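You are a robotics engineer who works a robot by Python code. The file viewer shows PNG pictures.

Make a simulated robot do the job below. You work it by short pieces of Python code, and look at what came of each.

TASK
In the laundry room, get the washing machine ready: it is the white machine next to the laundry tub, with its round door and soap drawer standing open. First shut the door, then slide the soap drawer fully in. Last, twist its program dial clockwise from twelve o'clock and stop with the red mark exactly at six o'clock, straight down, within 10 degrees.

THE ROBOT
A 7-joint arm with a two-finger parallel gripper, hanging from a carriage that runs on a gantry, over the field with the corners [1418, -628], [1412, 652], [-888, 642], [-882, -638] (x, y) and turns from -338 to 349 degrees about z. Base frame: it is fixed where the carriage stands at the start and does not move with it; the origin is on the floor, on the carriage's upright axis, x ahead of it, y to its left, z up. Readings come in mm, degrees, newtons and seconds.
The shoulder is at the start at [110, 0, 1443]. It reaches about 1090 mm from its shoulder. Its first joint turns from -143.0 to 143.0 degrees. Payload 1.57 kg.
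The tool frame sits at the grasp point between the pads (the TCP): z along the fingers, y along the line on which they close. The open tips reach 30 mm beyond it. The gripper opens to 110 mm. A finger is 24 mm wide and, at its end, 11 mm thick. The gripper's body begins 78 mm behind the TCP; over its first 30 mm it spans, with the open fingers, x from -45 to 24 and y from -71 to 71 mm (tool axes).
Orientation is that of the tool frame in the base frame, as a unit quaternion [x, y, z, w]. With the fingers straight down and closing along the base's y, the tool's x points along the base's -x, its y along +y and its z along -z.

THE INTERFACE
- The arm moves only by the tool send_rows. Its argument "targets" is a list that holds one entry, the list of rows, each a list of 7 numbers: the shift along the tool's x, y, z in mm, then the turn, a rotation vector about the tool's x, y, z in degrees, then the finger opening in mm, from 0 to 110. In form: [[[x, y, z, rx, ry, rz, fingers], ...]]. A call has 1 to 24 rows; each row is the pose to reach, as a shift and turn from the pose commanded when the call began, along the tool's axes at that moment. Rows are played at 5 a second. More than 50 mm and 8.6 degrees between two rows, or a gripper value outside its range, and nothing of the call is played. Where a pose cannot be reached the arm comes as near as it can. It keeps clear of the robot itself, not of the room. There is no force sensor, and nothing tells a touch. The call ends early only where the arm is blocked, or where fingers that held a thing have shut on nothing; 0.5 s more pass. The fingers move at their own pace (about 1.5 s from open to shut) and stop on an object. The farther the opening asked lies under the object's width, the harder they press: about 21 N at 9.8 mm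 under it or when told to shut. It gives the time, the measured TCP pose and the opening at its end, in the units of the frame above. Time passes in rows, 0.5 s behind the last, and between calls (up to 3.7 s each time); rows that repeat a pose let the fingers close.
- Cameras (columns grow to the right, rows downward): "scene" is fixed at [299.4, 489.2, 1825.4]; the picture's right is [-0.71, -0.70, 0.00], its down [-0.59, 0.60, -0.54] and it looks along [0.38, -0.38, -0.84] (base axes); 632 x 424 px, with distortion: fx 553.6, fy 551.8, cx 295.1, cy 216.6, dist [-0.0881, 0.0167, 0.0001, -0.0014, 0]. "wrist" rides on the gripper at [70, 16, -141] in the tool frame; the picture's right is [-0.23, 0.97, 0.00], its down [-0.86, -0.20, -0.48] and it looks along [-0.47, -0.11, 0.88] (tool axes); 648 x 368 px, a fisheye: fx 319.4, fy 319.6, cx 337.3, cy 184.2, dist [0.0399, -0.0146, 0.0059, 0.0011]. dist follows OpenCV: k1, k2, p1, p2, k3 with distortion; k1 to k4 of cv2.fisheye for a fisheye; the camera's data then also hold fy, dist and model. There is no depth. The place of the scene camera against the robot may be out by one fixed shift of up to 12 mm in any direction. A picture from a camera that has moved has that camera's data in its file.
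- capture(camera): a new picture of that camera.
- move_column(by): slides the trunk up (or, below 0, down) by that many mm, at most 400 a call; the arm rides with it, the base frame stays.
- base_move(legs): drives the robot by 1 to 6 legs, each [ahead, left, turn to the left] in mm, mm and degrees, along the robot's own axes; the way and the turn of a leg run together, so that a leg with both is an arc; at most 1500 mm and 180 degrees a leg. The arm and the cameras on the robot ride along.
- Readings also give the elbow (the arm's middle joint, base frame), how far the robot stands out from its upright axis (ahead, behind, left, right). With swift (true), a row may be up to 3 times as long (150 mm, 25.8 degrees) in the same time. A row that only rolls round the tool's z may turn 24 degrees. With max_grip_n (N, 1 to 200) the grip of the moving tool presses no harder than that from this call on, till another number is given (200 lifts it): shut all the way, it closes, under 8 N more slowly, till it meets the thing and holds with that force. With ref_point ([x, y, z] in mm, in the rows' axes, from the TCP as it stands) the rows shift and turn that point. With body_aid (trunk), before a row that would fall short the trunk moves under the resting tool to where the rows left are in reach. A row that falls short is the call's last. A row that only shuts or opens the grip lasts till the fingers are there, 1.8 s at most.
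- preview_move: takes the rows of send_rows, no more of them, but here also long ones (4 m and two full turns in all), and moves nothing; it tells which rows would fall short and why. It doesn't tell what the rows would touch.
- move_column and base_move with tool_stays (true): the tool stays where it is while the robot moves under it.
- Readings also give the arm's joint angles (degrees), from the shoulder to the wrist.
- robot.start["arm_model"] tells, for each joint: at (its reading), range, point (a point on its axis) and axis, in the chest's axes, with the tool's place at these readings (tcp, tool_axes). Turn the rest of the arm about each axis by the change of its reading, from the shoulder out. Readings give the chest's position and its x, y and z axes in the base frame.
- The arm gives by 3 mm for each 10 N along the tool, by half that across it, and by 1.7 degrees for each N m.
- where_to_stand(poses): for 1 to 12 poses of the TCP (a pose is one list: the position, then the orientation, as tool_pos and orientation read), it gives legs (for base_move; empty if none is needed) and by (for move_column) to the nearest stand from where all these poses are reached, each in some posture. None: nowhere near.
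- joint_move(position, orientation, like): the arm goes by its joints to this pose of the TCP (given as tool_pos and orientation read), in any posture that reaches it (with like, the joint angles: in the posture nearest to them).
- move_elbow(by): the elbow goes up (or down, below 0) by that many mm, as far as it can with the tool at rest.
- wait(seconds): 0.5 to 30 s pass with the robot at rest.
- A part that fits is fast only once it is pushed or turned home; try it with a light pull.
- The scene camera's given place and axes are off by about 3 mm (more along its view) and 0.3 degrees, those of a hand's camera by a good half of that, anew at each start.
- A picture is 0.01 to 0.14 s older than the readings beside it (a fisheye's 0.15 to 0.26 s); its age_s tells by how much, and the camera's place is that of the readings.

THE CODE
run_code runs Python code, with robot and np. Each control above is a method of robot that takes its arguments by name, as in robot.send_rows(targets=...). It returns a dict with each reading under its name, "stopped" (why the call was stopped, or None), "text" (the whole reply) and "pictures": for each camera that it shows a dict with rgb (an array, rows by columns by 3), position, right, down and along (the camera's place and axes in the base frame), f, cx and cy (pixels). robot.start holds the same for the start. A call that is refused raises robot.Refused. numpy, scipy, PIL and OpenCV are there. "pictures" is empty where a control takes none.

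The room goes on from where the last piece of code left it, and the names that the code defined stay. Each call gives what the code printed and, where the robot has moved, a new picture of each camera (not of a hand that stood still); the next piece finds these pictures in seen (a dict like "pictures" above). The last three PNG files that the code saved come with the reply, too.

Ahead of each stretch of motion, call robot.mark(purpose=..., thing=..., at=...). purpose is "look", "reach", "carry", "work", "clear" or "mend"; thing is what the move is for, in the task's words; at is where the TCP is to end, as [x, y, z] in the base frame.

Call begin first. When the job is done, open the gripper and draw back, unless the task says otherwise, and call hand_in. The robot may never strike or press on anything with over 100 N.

Request:
begin()

```text
The code runs in /workdir/runs/start0.
time_s: 0.0
tool_pos: [506.6, -417.0, 928.3]
orientation: [0.0, 1.0, -0.001, 0.002]
finger_gap: 110.2
joint angles: [4.8, 15.3, 35.0, 14.2, 48.0, -39.3, -40.5]
elbow: [340.3, -277.4, 1166.8]
trunk travel left (down, up): [-536.0, 59.0]
robot x, y, heading: [-3.0, -1.4, -0.2]
stands out: [574.0, 140.0, 110.0, 488.0]
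chest position: [-0.2, -0.9, 1358.4]
chest axes: [[1.0, 0.0, 0.0], [0.0, 1.0, 0.0], [0.0, 0.0, 1.0]]
at 0 s; pictures: scene, wrist
```

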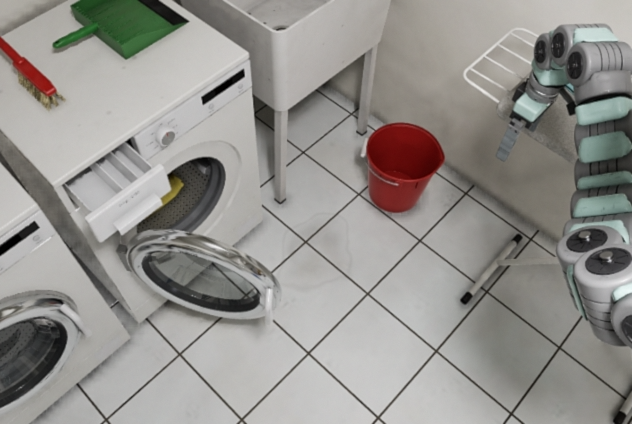

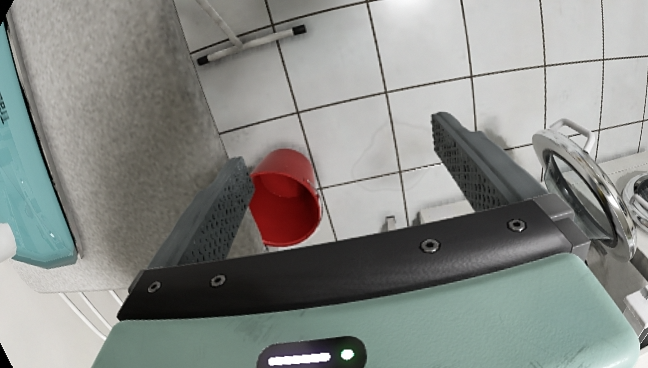

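```python
import json
from PIL import Image
s=robot.start
for k,v in s.items():
    if k!='pictures': print(k, v)
for c,p in s['pictures'].items():
    print(c,{k:v for k,v in p.items() if k!='rgb'})
im=Image.fromarray(s['pictures']['scene']['rgb']); im.resize((1896,1272),Image.LANCZOS).save('scene0.png')
im.crop((0,60,320,380)).resize((1600,1600),Image.LANCZOS).save('scene0c.png')
im=Image.fromarray(s['pictures']['wrist']['rgb']); im.resize((1944,1104),Image.LANCZOS).save('wrist0.png')
```

```text
stopped None
text time_s: 0.0
tool_pos: [506.6, -417.0, 928.3]
orientation: [0.0, 1.0, -0.001, 0.002]
finger_gap: 110.2
joint angles: [4.8, 15.3, 35.0, 14.2, 48.0, -39.3, -40.5]
elbow: [340.3, -277.4, 1166.8]
trunk travel left (down, up): [-536.0, 59.0]
robot x, y, heading: [-3.0, -1.4, -0.2]
stands out: [574.0, 140.0, 110.0, 488.0]
chest position: [-0.2, -0.9, 1358.4]
chest axes: [[1.0, 0.0, 0.0], [0.0, 1.0, 0.0], [0.0, 0.0, 1.0]]
time_s 0.0
tool_pos [506.6, -417.0, 928.3]
orientation [0.0, 1.0, -0.001, 0.002]
finger_gap 110.2
joint angles [4.8, 15.3, 35.0, 14.2, 48.0, -39.3, -40.5]
elbow [340.3, -277.4, 1166.8]
trunk travel left (down, up) [-536.0, 59.0]
robot x, y, heading [-3.0, -1.4, -0.2]
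stands out [574.0, 140.0, 110.0, 488.0]
chest position [-0.2, -0.9, 1358.4]
chest axes [[1.0, 0.0, 0.0], [0.0, 1.0, 0.0], [0.0, 0.0, 1.0]]
arm_model {'at': [4.84, 15.27, 35.05, 14.21, 47.99, -39.34, -40.48], 'range': [[-141.0, 141.0], [-24.0, 37.0], [-36.0, 36.0], [-17.0, 37.0], [-164.0, 164.0], [-39.0, 39.0], [-172.0, 172.0]], 'point': [[110.0, 0.0, 85.0], [160.1, -4.2, -118.9], [241.6, -48.7, -201.5], [343.1, -277.7, -191.6], [386.9, -315.0, -160.9], [506.6, -417.2, -196.2], [506.6, -417.2, -256.2]], 'axis': [[0.0, 0.0, -1.0], [-0.2533, -2.9893, 0.0], [-1.3889, 0.1177, -1.4343], [-2.8025, -1.1293, 2.6212], [0.671, -0.5731, 0.4705], [-1.9477, -2.2818, -0.0016], [0.0009, -0.0001, -1.0]], 'slides': [False, False, False, False, False, False, False], 'tcp': [506.8, -417.2, -429.2], 'tool_axes': [[-1.0, 0.0001, -0.0009], [0.0001, 1.0, -0.0001], [0.0009, -0.0001, -1.0]]}
scene {'position': array([ 299.4,  489.2, 1825.4]), 'right': array([-0.7119, -0.7023,  0.    ]), 'down': array([-0.5912,  0.5993, -0.5398]), 'along': array([ 0.3791, -0.3843, -0.8418]), 'f': 553.6, 'cx': 295.1, 'cy': 216.6, 'fy': 551.8, 'dist': array([-0.0881,  0.0167,  0.0001, -0.0014,  0.    ]), 'model': 'radial', 'age_s': 0.045}
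wrist {'position': array([ 437.3, -401.2, 1070.2]), 'right': array([ 2.281e-01,  9.736e-01, -1.000e-04]), 'down': array([ 0.8541, -0.2001,  0.4801]), 'along': array([ 0.4675, -0.1095, -0.8773]), 'f': 319.4, 'cx': 337.3, 'cy': 184.2, 'fy': 319.6, 'dist': array([ 0.0399, -0.0146,  0.0059,  0.0011]), 'model': 'fisheye', 'age_s': 0.165}
at 0 s; pictures: scene0.png, scene0c.png, wrist0.png
```

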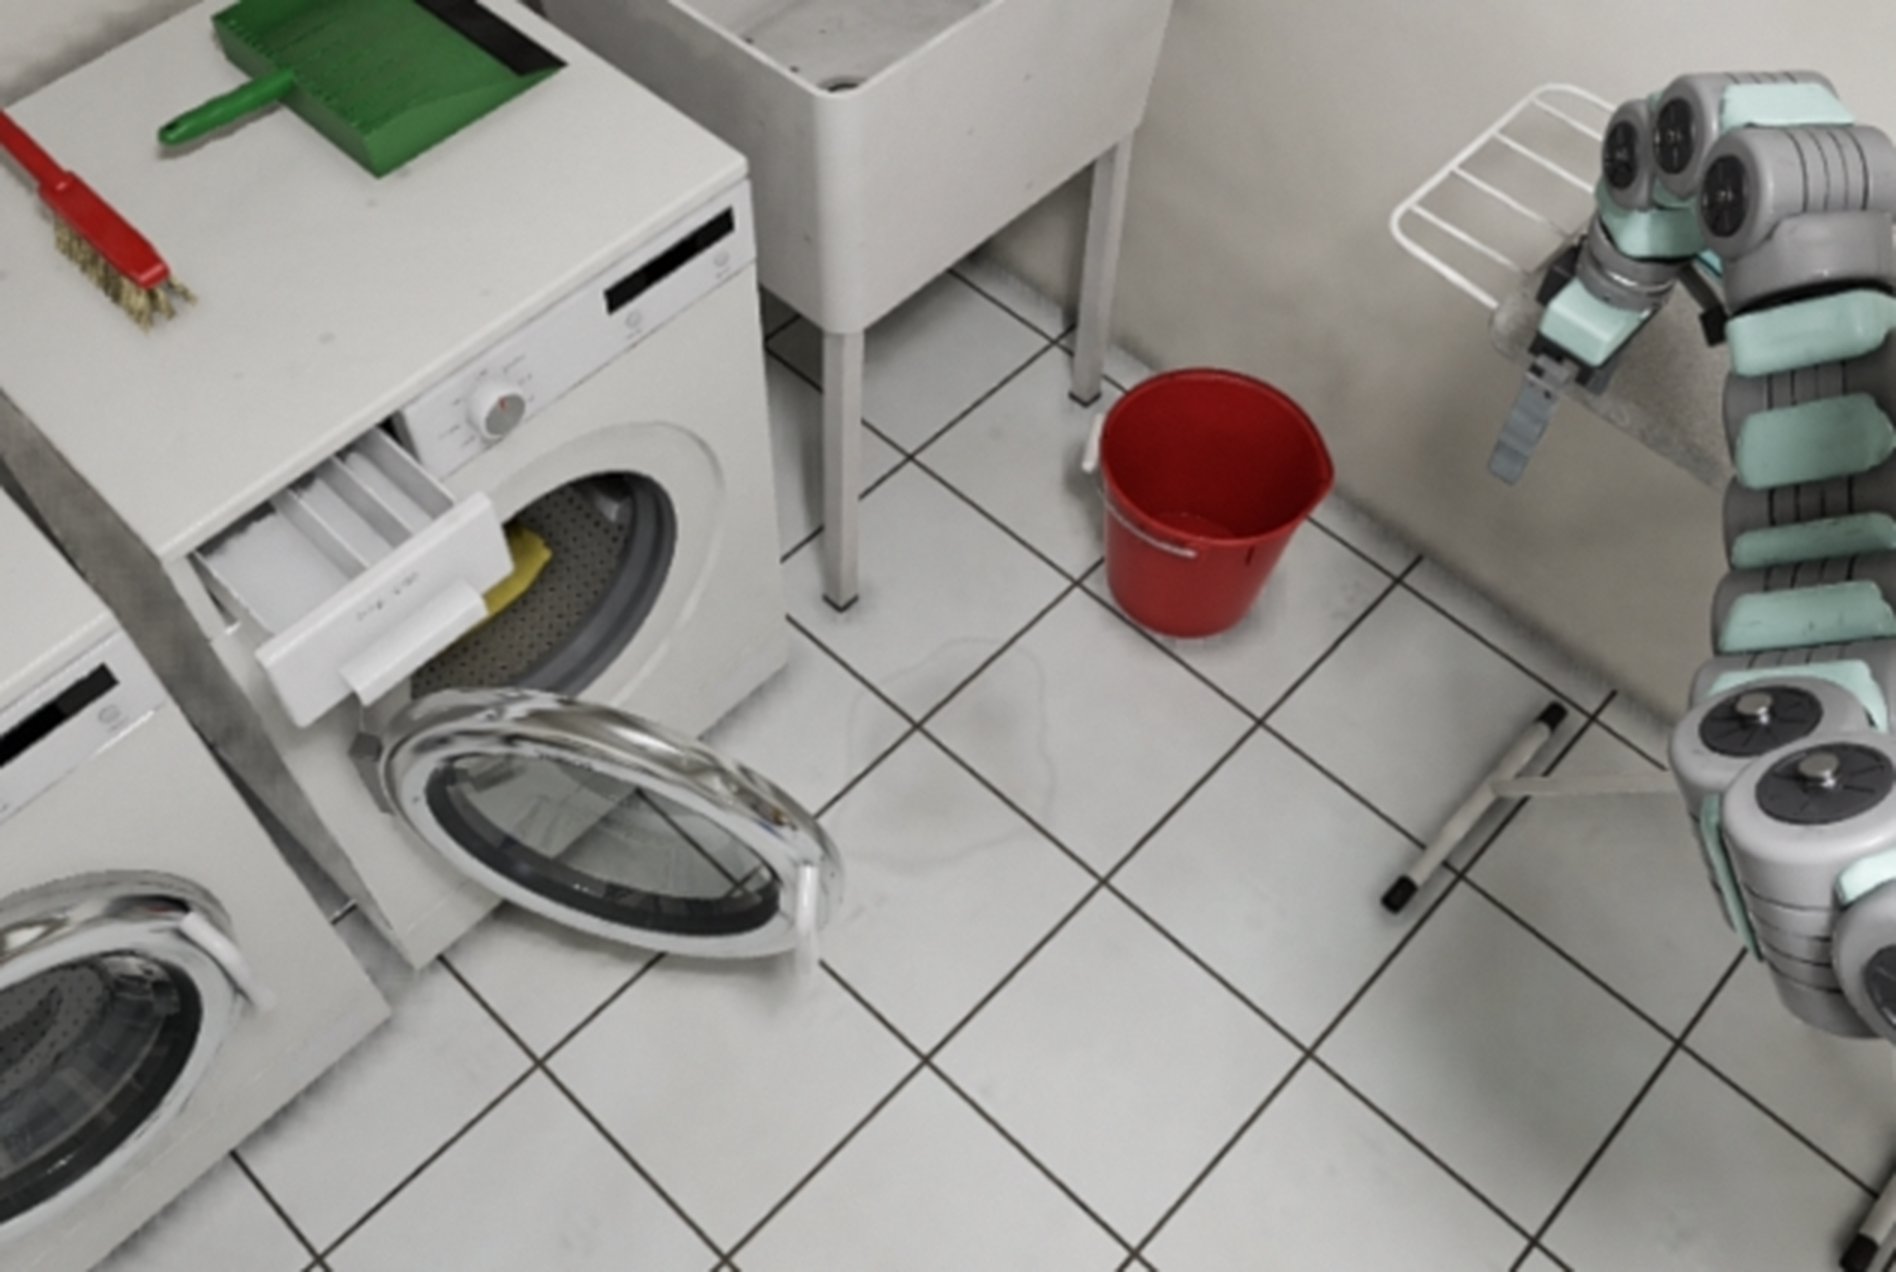

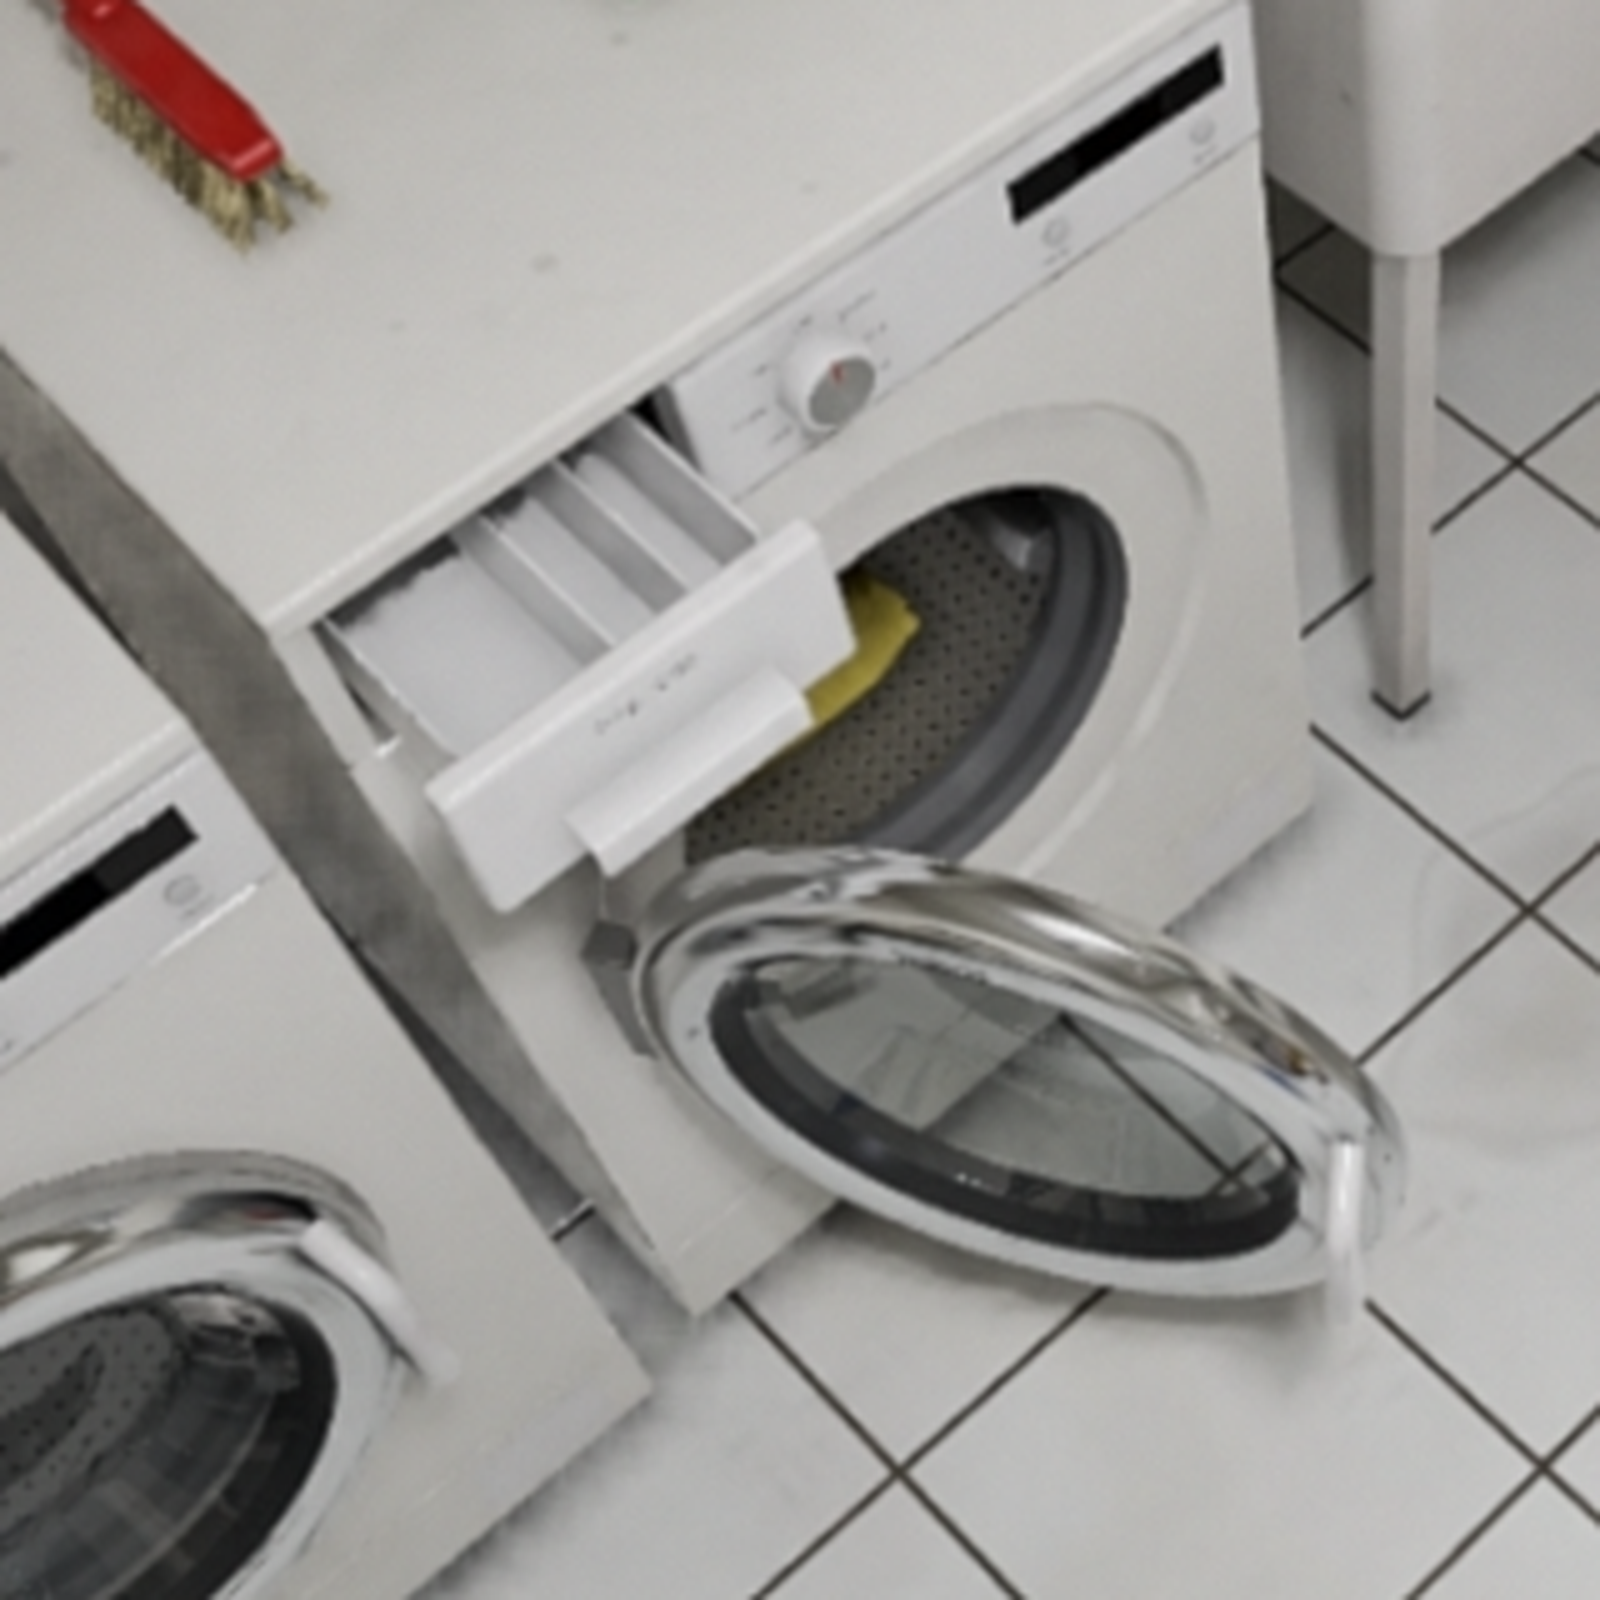

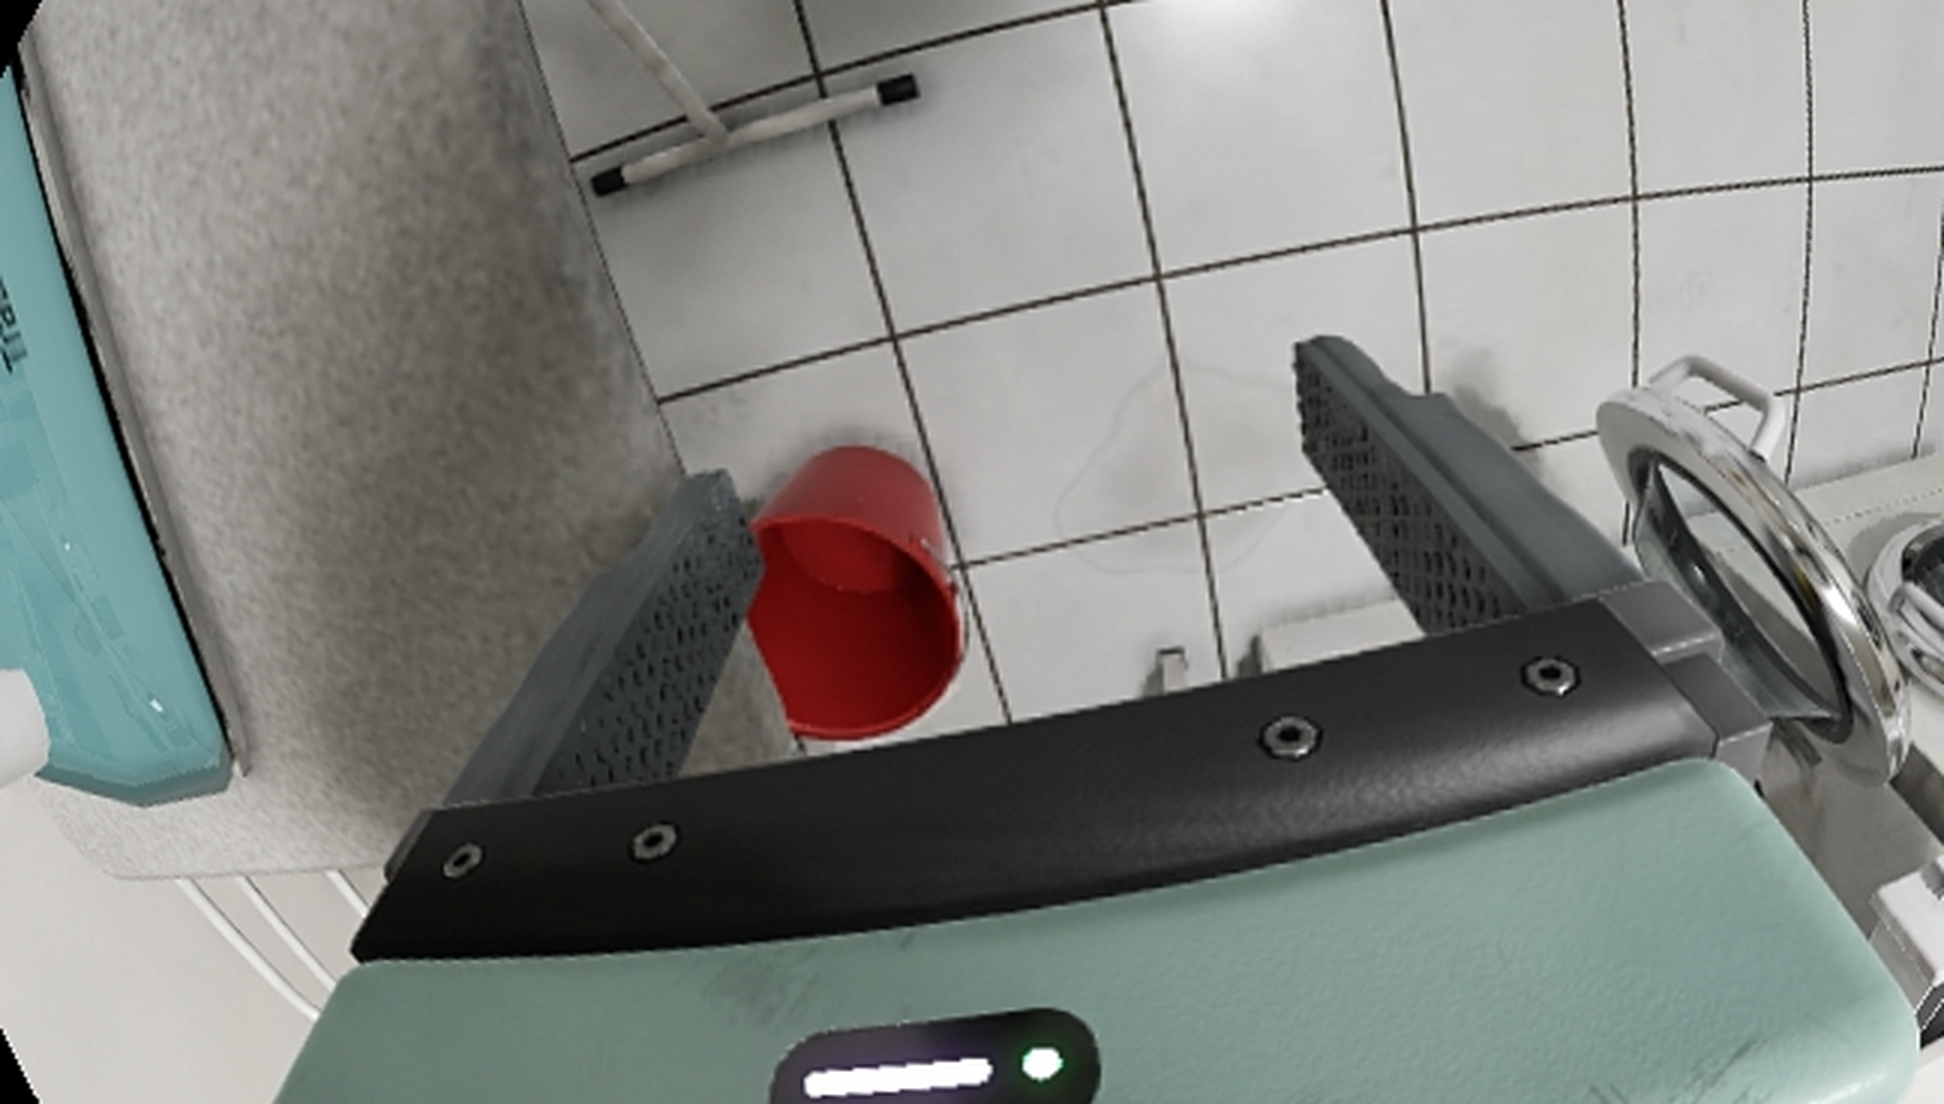

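```python
import cv2
from scipy.spatial.transform import Rotation as Rot
np.set_printoptions(precision=1,suppress=True)
def Kof(p): return np.array([[p['f'],0,p['cx']],[0,p.get('fy',p['f']),p['cy']],[0,0,1.]])
def Rof(p): return np.array([p['right'],p['down'],p['along']],float)
def ray(p,u,v):
    pt=np.array([[[u,v]]],float)
    if p['model']=='fisheye': n=cv2.fisheye.undistortPoints(pt,Kof(p),np.array(p['dist'],float).reshape(4,1))[0,0]
    else: n=cv2.undistortPointsIter(pt,Kof(p),np.array(p['dist'],float),None,None,(3,100,1e-10))[0,0]
    d=Rof(p).T@np.array([n[0],n[1],1.]); return np.array(p['position'],float),d/np.linalg.norm(d)
def proj(p,P):
    P=np.atleast_2d(np.array(P,float)); c=(P-p['position'])@Rof(p).T
    if p['model']=='fisheye':
        r=np.hypot(c[:,0],c[:,1]); th=np.arctan2(r,c[:,2]); k=p['dist']
        td=th*(1+k[0]*th**2+k[1]*th**4+k[2]*th**6+k[3]*th**8)
        return np.c_[p['f']*td*c[:,0]/r+p['cx'],p['fy']*td*c[:,1]/r+p['cy']]
    return cv2.projectPoints(c,np.zeros(3),np.zeros(3),Kof(p),np.array(p['dist'],float))[0][:,0]
def onplane(p,u,v,ax,val):
    o,d=ray(p,u,v); return o+d*(val-o[ax])/d[ax]
def tri(*obs):
    A=np.zeros((3,3));b=np.zeros(3);rs=[]
    for p,u,v in obs:
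        o,d=ray(p,u,v);M=np.eye(3)-np.outer(d,d);A+=M;b+=M@o;rs.append((o,M))
    X=np.linalg.solve(A,b); return X,[round(float(np.linalg.norm(M@(X-o))),1) for o,M in rs]
S0=robot.start['pictures']['scene'];W0=robot.start['pictures']['wrist']
def z3(u,v): return ((u+.5)/3-.5,(v+.5)/3-.5)
def z5(u,v): return ((u+.5)/5-.5,(v+.5)/5-.5+60)
print('tiles scene')
for q in [(918,724),(1102,882),(1262,720),(1077,583),(925,1060),(540,1061),(1308,1052),(911,457),(1400,577)]:
    print(q,onplane(S0,*z3(*q),2,0))
print('tiles wrist')
for q in [(893,338),(1159,275),(1416,229),(1200,515),(820,75),(1635,198)]:
    print(q,onplane(W0,*z3(*q),2,0))
print('washer bottom')
for q in [(695,1318),(1312,803),(650,1390)]:
    print(q,onplane(S0,*z5(*q),2,0),onplane(S0,*z5(*q),2,15))
print('top')
for q in [(165,556),(745,160)]:
    for z in (820,850,880,900): print(q,onplane(S0,*z3(*q),2,z))
```

```text
tiles scene
(918, 724) [1015.  -293.5    0. ]
(1102, 882) [ 704.1 -290.5    0. ]
(1262, 720) [ 705.5 -606.5    0. ]
(1077, 583) [1015.3 -601.3    0. ]
(925, 1060) [702.3  18.1   0. ]
(540, 1061) [1011.4  326.8    0. ]
(1308, 1052) [ 395.3 -293.9    0. ]
(911, 457) [1325.9 -601.1    0. ]
(1400, 577) [ 708.7 -919.1    0. ]
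tiles wrist
(893, 338) [ 700.1 -604.8    0. ]
(1159, 275) [ 696.2 -292.3    0. ]
(1416, 229) [696.6  18.3   0. ]
(1200, 515) [1007.4 -292.6    0. ]
(820, 75) [ 390.5 -602.9    0. ]
(1635, 198) [695.8 326.9   0. ]
washer bottom
(695, 1318) [1199.2  359.8   -0. ] [1191.8  360.9   15. ]
(1312, 803) [1201.6 -241.5    0. ] [1194.2 -235.5   15. ]
(650, 1390) [1178.6  414.7    0. ] [1171.4  415.3   15. ]
top
(165, 556) [1201.8  353.3  820. ]
(165, 556) [1174.9  357.4  850. ]
(165, 556) [1148.   361.4  880. ]
(165, 556) [1130.   364.1  900. ]
(745, 160) [1210.8 -254.5  820. ]
(745, 160) [1183.6 -232.3  850. ]
(745, 160) [1156.4 -210.1  880. ]
(745, 160) [1138.3 -195.3  900. ]
at 0 s; pictures: none, as the robot has not moved
```

```python
from PIL import ImageDraw
def zoom(p,box,k,name,pts=None,lines=None,grid=10,gamma=None):
    a=p['rgb']
    if gamma: 
        lo,hi=gamma; a=(np.clip((a.astype(float)-lo)/(hi-lo),0,1)*255).astype(np.uint8)
    im=Image.fromarray(a).crop(box).resize(((box[2]-box[0])*k,(box[3]-box[1])*k),Image.BICUBIC)
    d=ImageDraw.Draw(im)
    f=lambda u,v:((u-box[0]+.5)*k,(v-box[1]+.5)*k)
    if grid:
        for u in range(-(-box[0]//grid)*grid,box[2],grid):
            x,_=f(u,0); d.line([(x,0),(x,10)],fill=(0,0,255)); d.text((x+2,10),str(u),fill=(0,0,255))
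            for v in range(-(-box[1]//grid)*grid,box[3],grid):
                x,y=f(u,v); d.ellipse([x-1,y-1,x+1,y+1],fill=(0,0,255))
        for v in range(-(-box[1]//grid)*grid,box[3],grid):
            _,y=f(0,v); d.line([(0,y),(10,y)],fill=(0,0,255)); d.text((12,y),str(v),fill=(0,0,255))
    if pts is not None:
        for u,v in proj(p,pts):
            x,y=f(u,v); d.ellipse([x-3,y-3,x+3,y+3],outline=(255,0,0))
    if lines is not None:
        cols=[(255,0,0),(0,200,0),(255,140,0),(255,0,255),(0,200,255)]
        for i,L in enumerate(lines):
            d.line([f(u,v) for u,v in proj(p,L)],fill=cols[i%5],width=1)
    im.save(name)
zoom(S0,(105,210,295,335),9,'a.png')
zoom(W0,(510,100,648,340),6,'b.png')
zoom(S0,(50,110,200,255),10,'c.png')
```

```text
at 0 s; pictures: a.png, b.png, c.png
```

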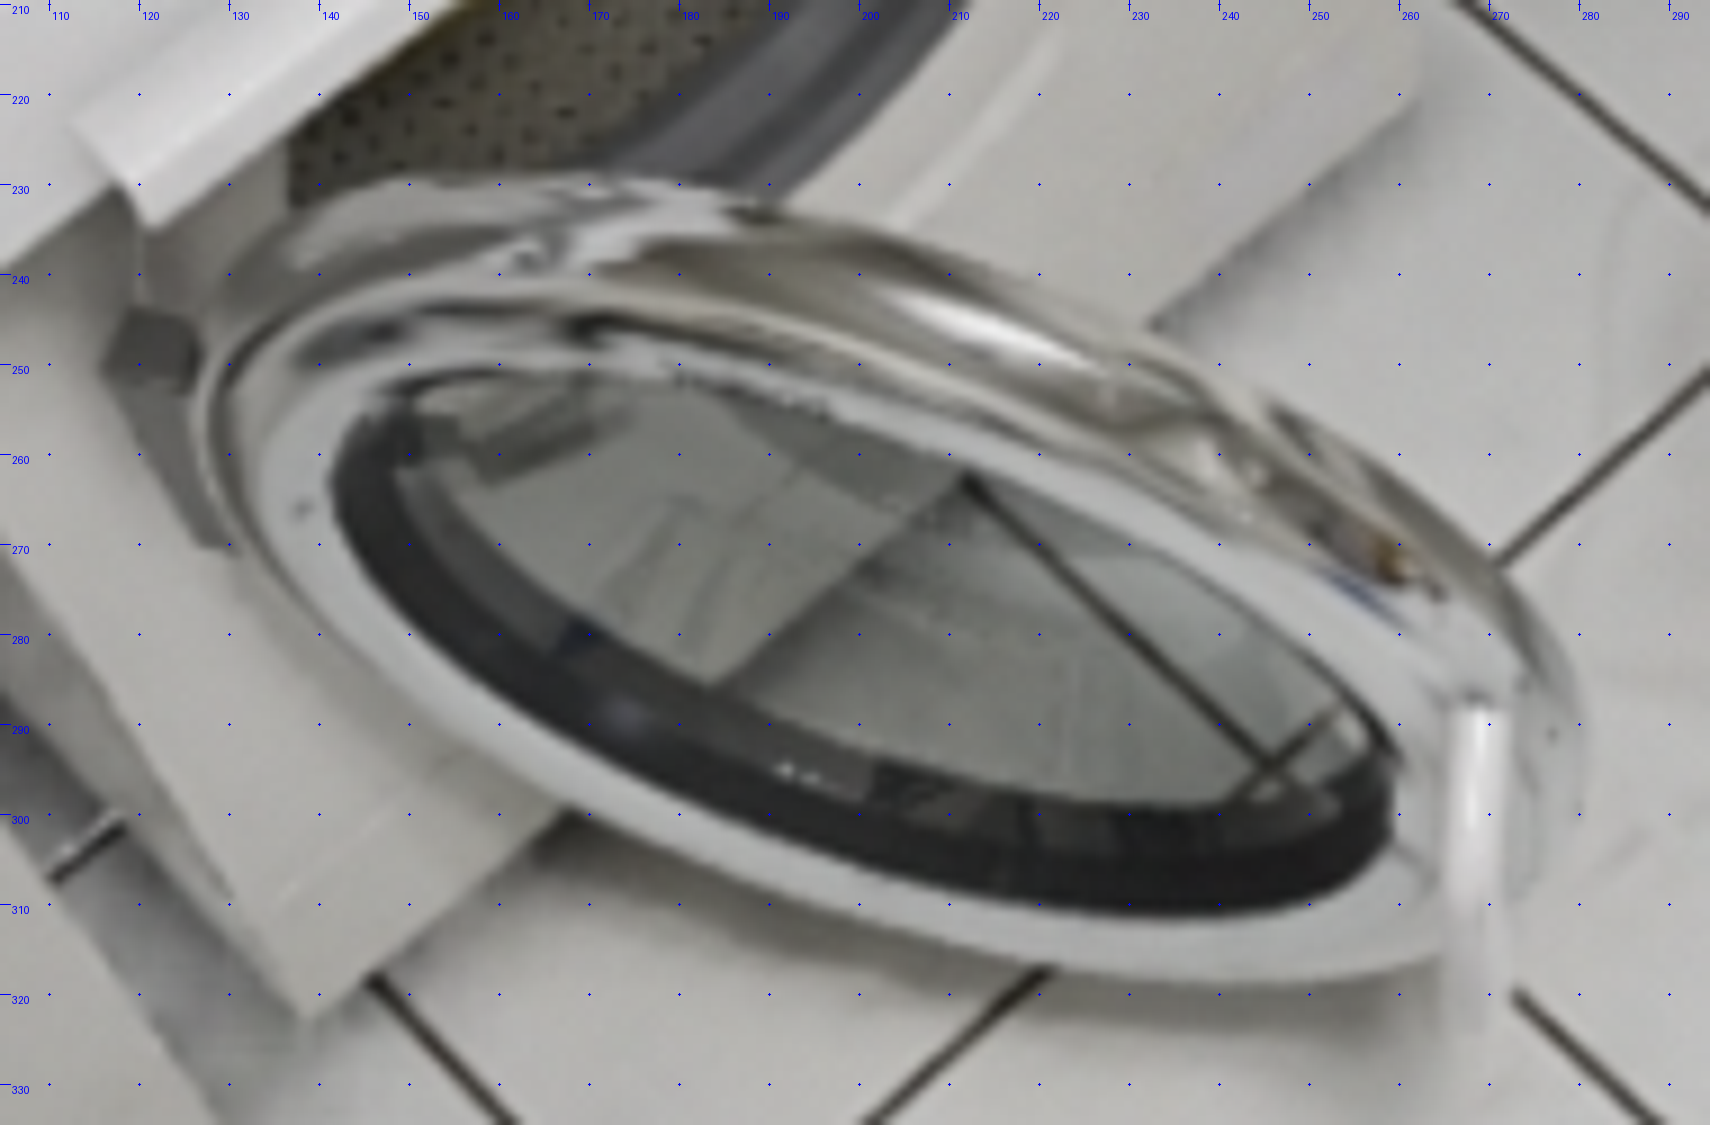

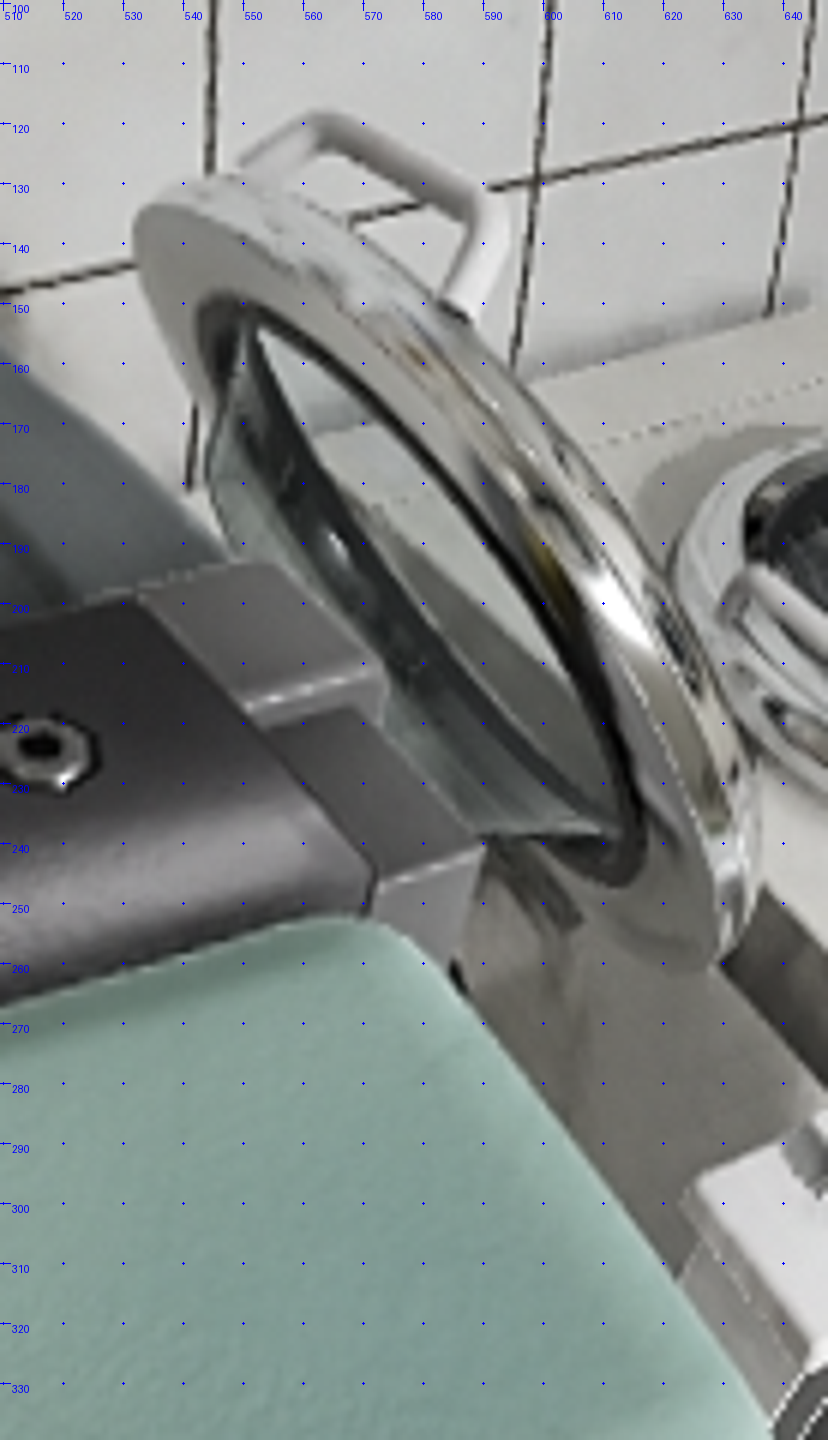

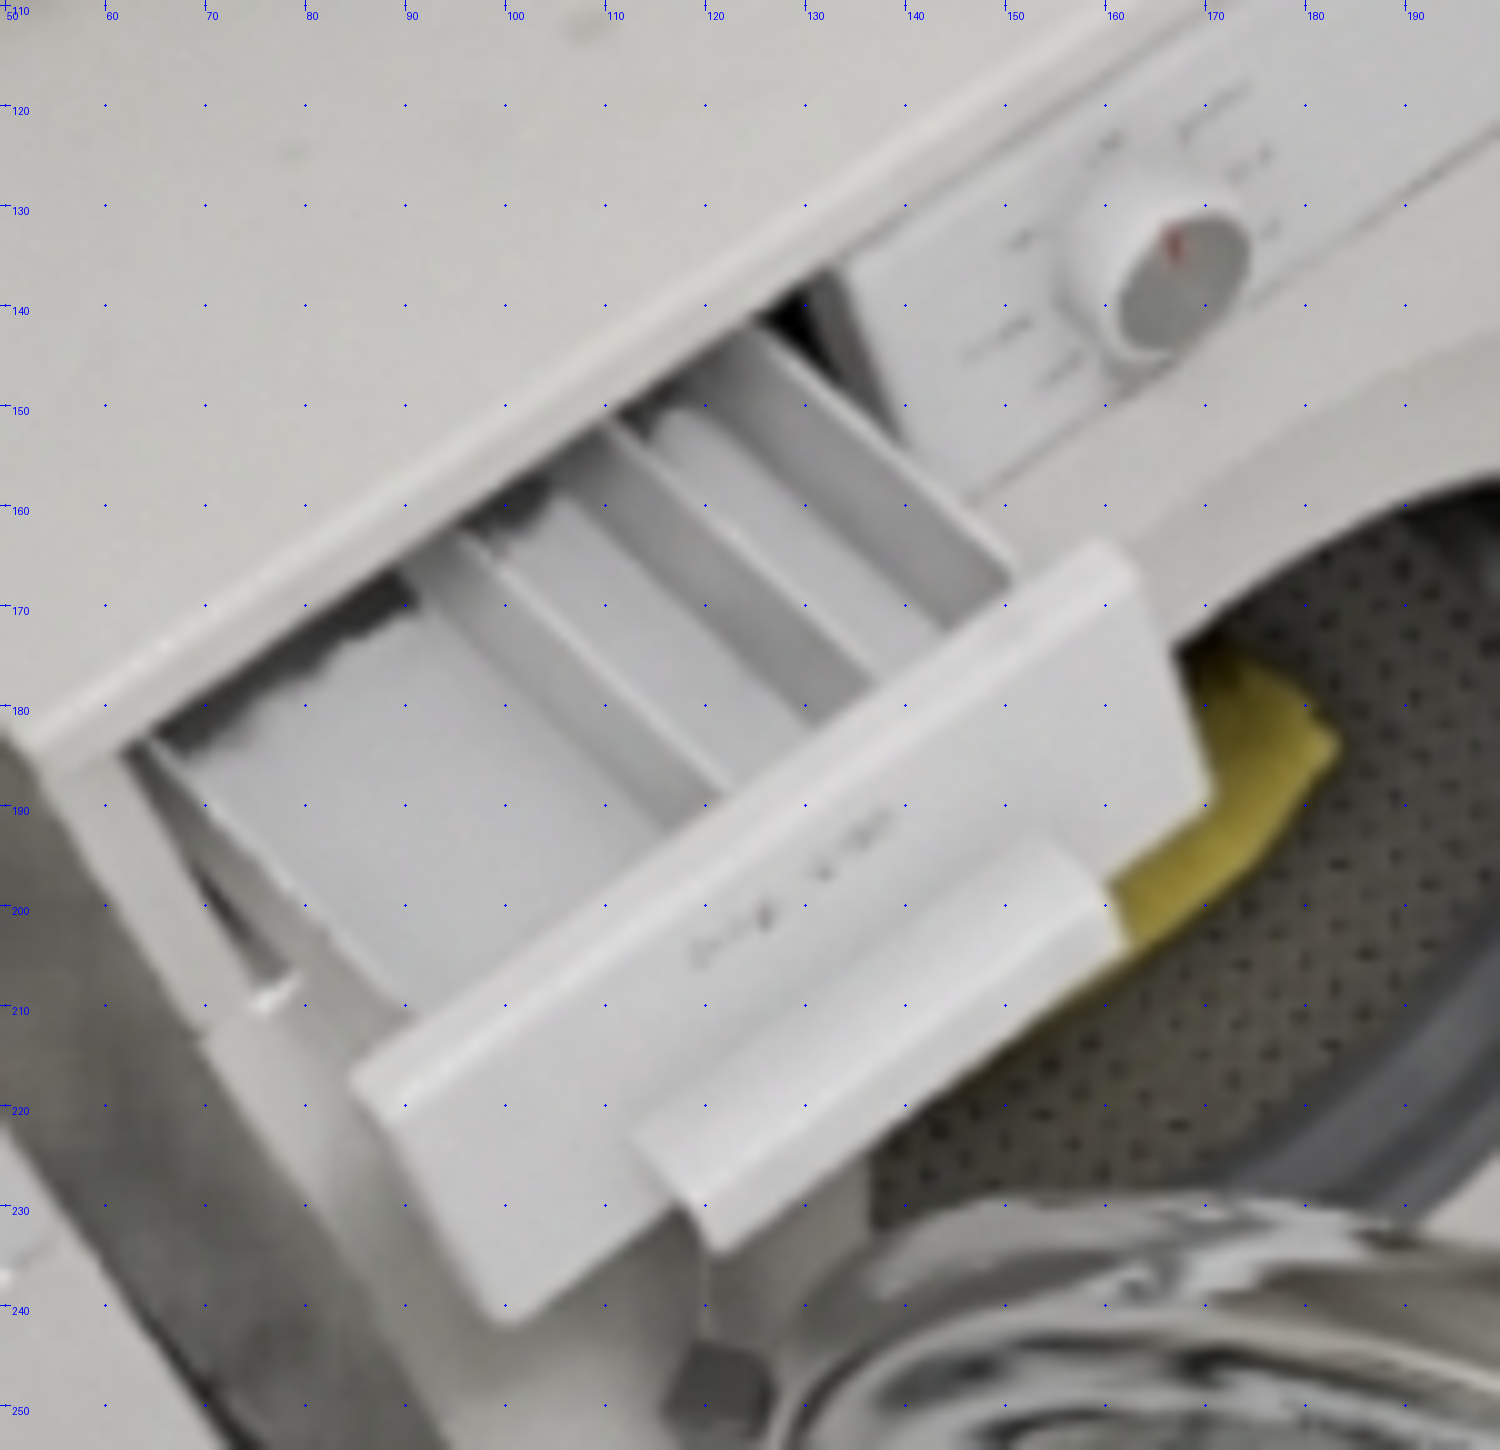

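```python
print('drawer corner',tri((S0,163,166),(W0,623.5,297)))
print('drawer bottom corner',tri((S0,171,189),(W0,623.5,297)))
print('handle top attach',tri((S0,269,289),(W0,585,151)))
print('bar top',tri((S0,268,306),(W0,591,135)))
print('bar bottom',tri((S0,268,322),(W0,563,121)))
print('washer bottom right',tri((S0,262,220),(W0,*z3(1256,630))))
print('tub leg',tri((S0,*z3(842,610)),(W0,*z3(1184,650))))
for X in (1179,1190):
  print('X',X)
  for n,q in dict(slotTL=(61.5,184.5),slotBL=(75.5,209.5),slotTR=(133,136),panelB=(146,160),dial_top=(160.5,124),hinge_top=(119,244),hinge_b=(128,270),op1=(167,174),op2=(199,157.5),op3=(225,175),op4=(211,210),op5=(192,231),op6=(221,194),op7=(215,158.5)).items():
    print(n,onplane(S0,*q,0,X))
```

```text
drawer corner (array([1090.1,  136.5,  745.9]), [28.4, 28.4])
drawer bottom corner (array([1065.9,  143.7,  729.5]), [1.1, 1.1])
handle top attach (array([778.7,  98.8, 516. ]), [1.2, 1.2])
bar top (array([751.7, 129. , 498.1]), [1.7, 1.7])
bar bottom (array([758.1, 130. , 379.4]), [1.3, 1.3])
washer bottom right (array([1199.4, -240.4,    1.8]), [2.0, 2.0])
tub leg (array([1201.3, -342.7,   10.8]), [1.9, 1.9])
X 1179
slotTL [1179.   343.4  834.2]
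slotBL [1179.   345.2  733.8]
slotTR [1179.   144.2  834.1]
panelB [1179.   133.7  733.2]
dial_top [1179.    66.8  814.7]
hinge_top [1179.   292.5  502.6]
hinge_b [1179.   305.6  362.8]
op1 [1179.    90.5  633.6]
op2 [1179.   -17.6  608.5]
op3 [1179.   -93.5  454.6]
op4 [1179.   -17.1  339.5]
op5 [1179.    68.4  309.1]
op6 [1179.   -65.9  379.8]
op7 [1179.   -69.1  558.1]
X 1190
slotTL [1190.   341.6  821.8]
slotBL [1190.   343.4  720.2]
slotTR [1190.   139.9  821.7]
panelB [1190.   129.2  719.6]
dial_top [1190.    61.5  802.1]
hinge_top [1190.   290.1  486.1]
hinge_b [1190.   303.3  344.6]
op1 [1190.    85.5  618.7]
op2 [1190.   -23.9  593.3]
op3 [1190.  -100.8  437.5]
op4 [1190.   -23.5  320.9]
op5 [1190.    63.2  290.2]
op6 [1190.   -72.9  361.8]
op7 [1190.   -76.   542.3]
at 0 s; pictures: none, as the robot has not moved
```

```python
from scipy.optimize import least_squares
def Tof(r): return np.array(r['tool_pos'],float),Rot.from_quat(r['orientation']).as_matrix()
def finger_lines(r,gap=None):
    p,R=Tof(r); g=(r['finger_gap'] if gap is None else gap)/2; L=[]
    for s in (1,-1):
        q=np.array([[-12,s*g,30],[12,s*g,30],[12,s*(g+11),30],[-12,s*(g+11),30],[-12,s*g,30]],float); L.append(q@R.T+p)
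    return L
zoom(S0,(480,80,570,175),12,'a.png',lines=finger_lines(robot.start))
zoom(W0,(200,90,500,220),6,'b.png',lines=finger_lines(robot.start))
zoom(S0,(150,40,290,260),7,'c.png',gamma=(110,220))
```

```text
at 0 s; pictures: a.png, b.png, c.png
```

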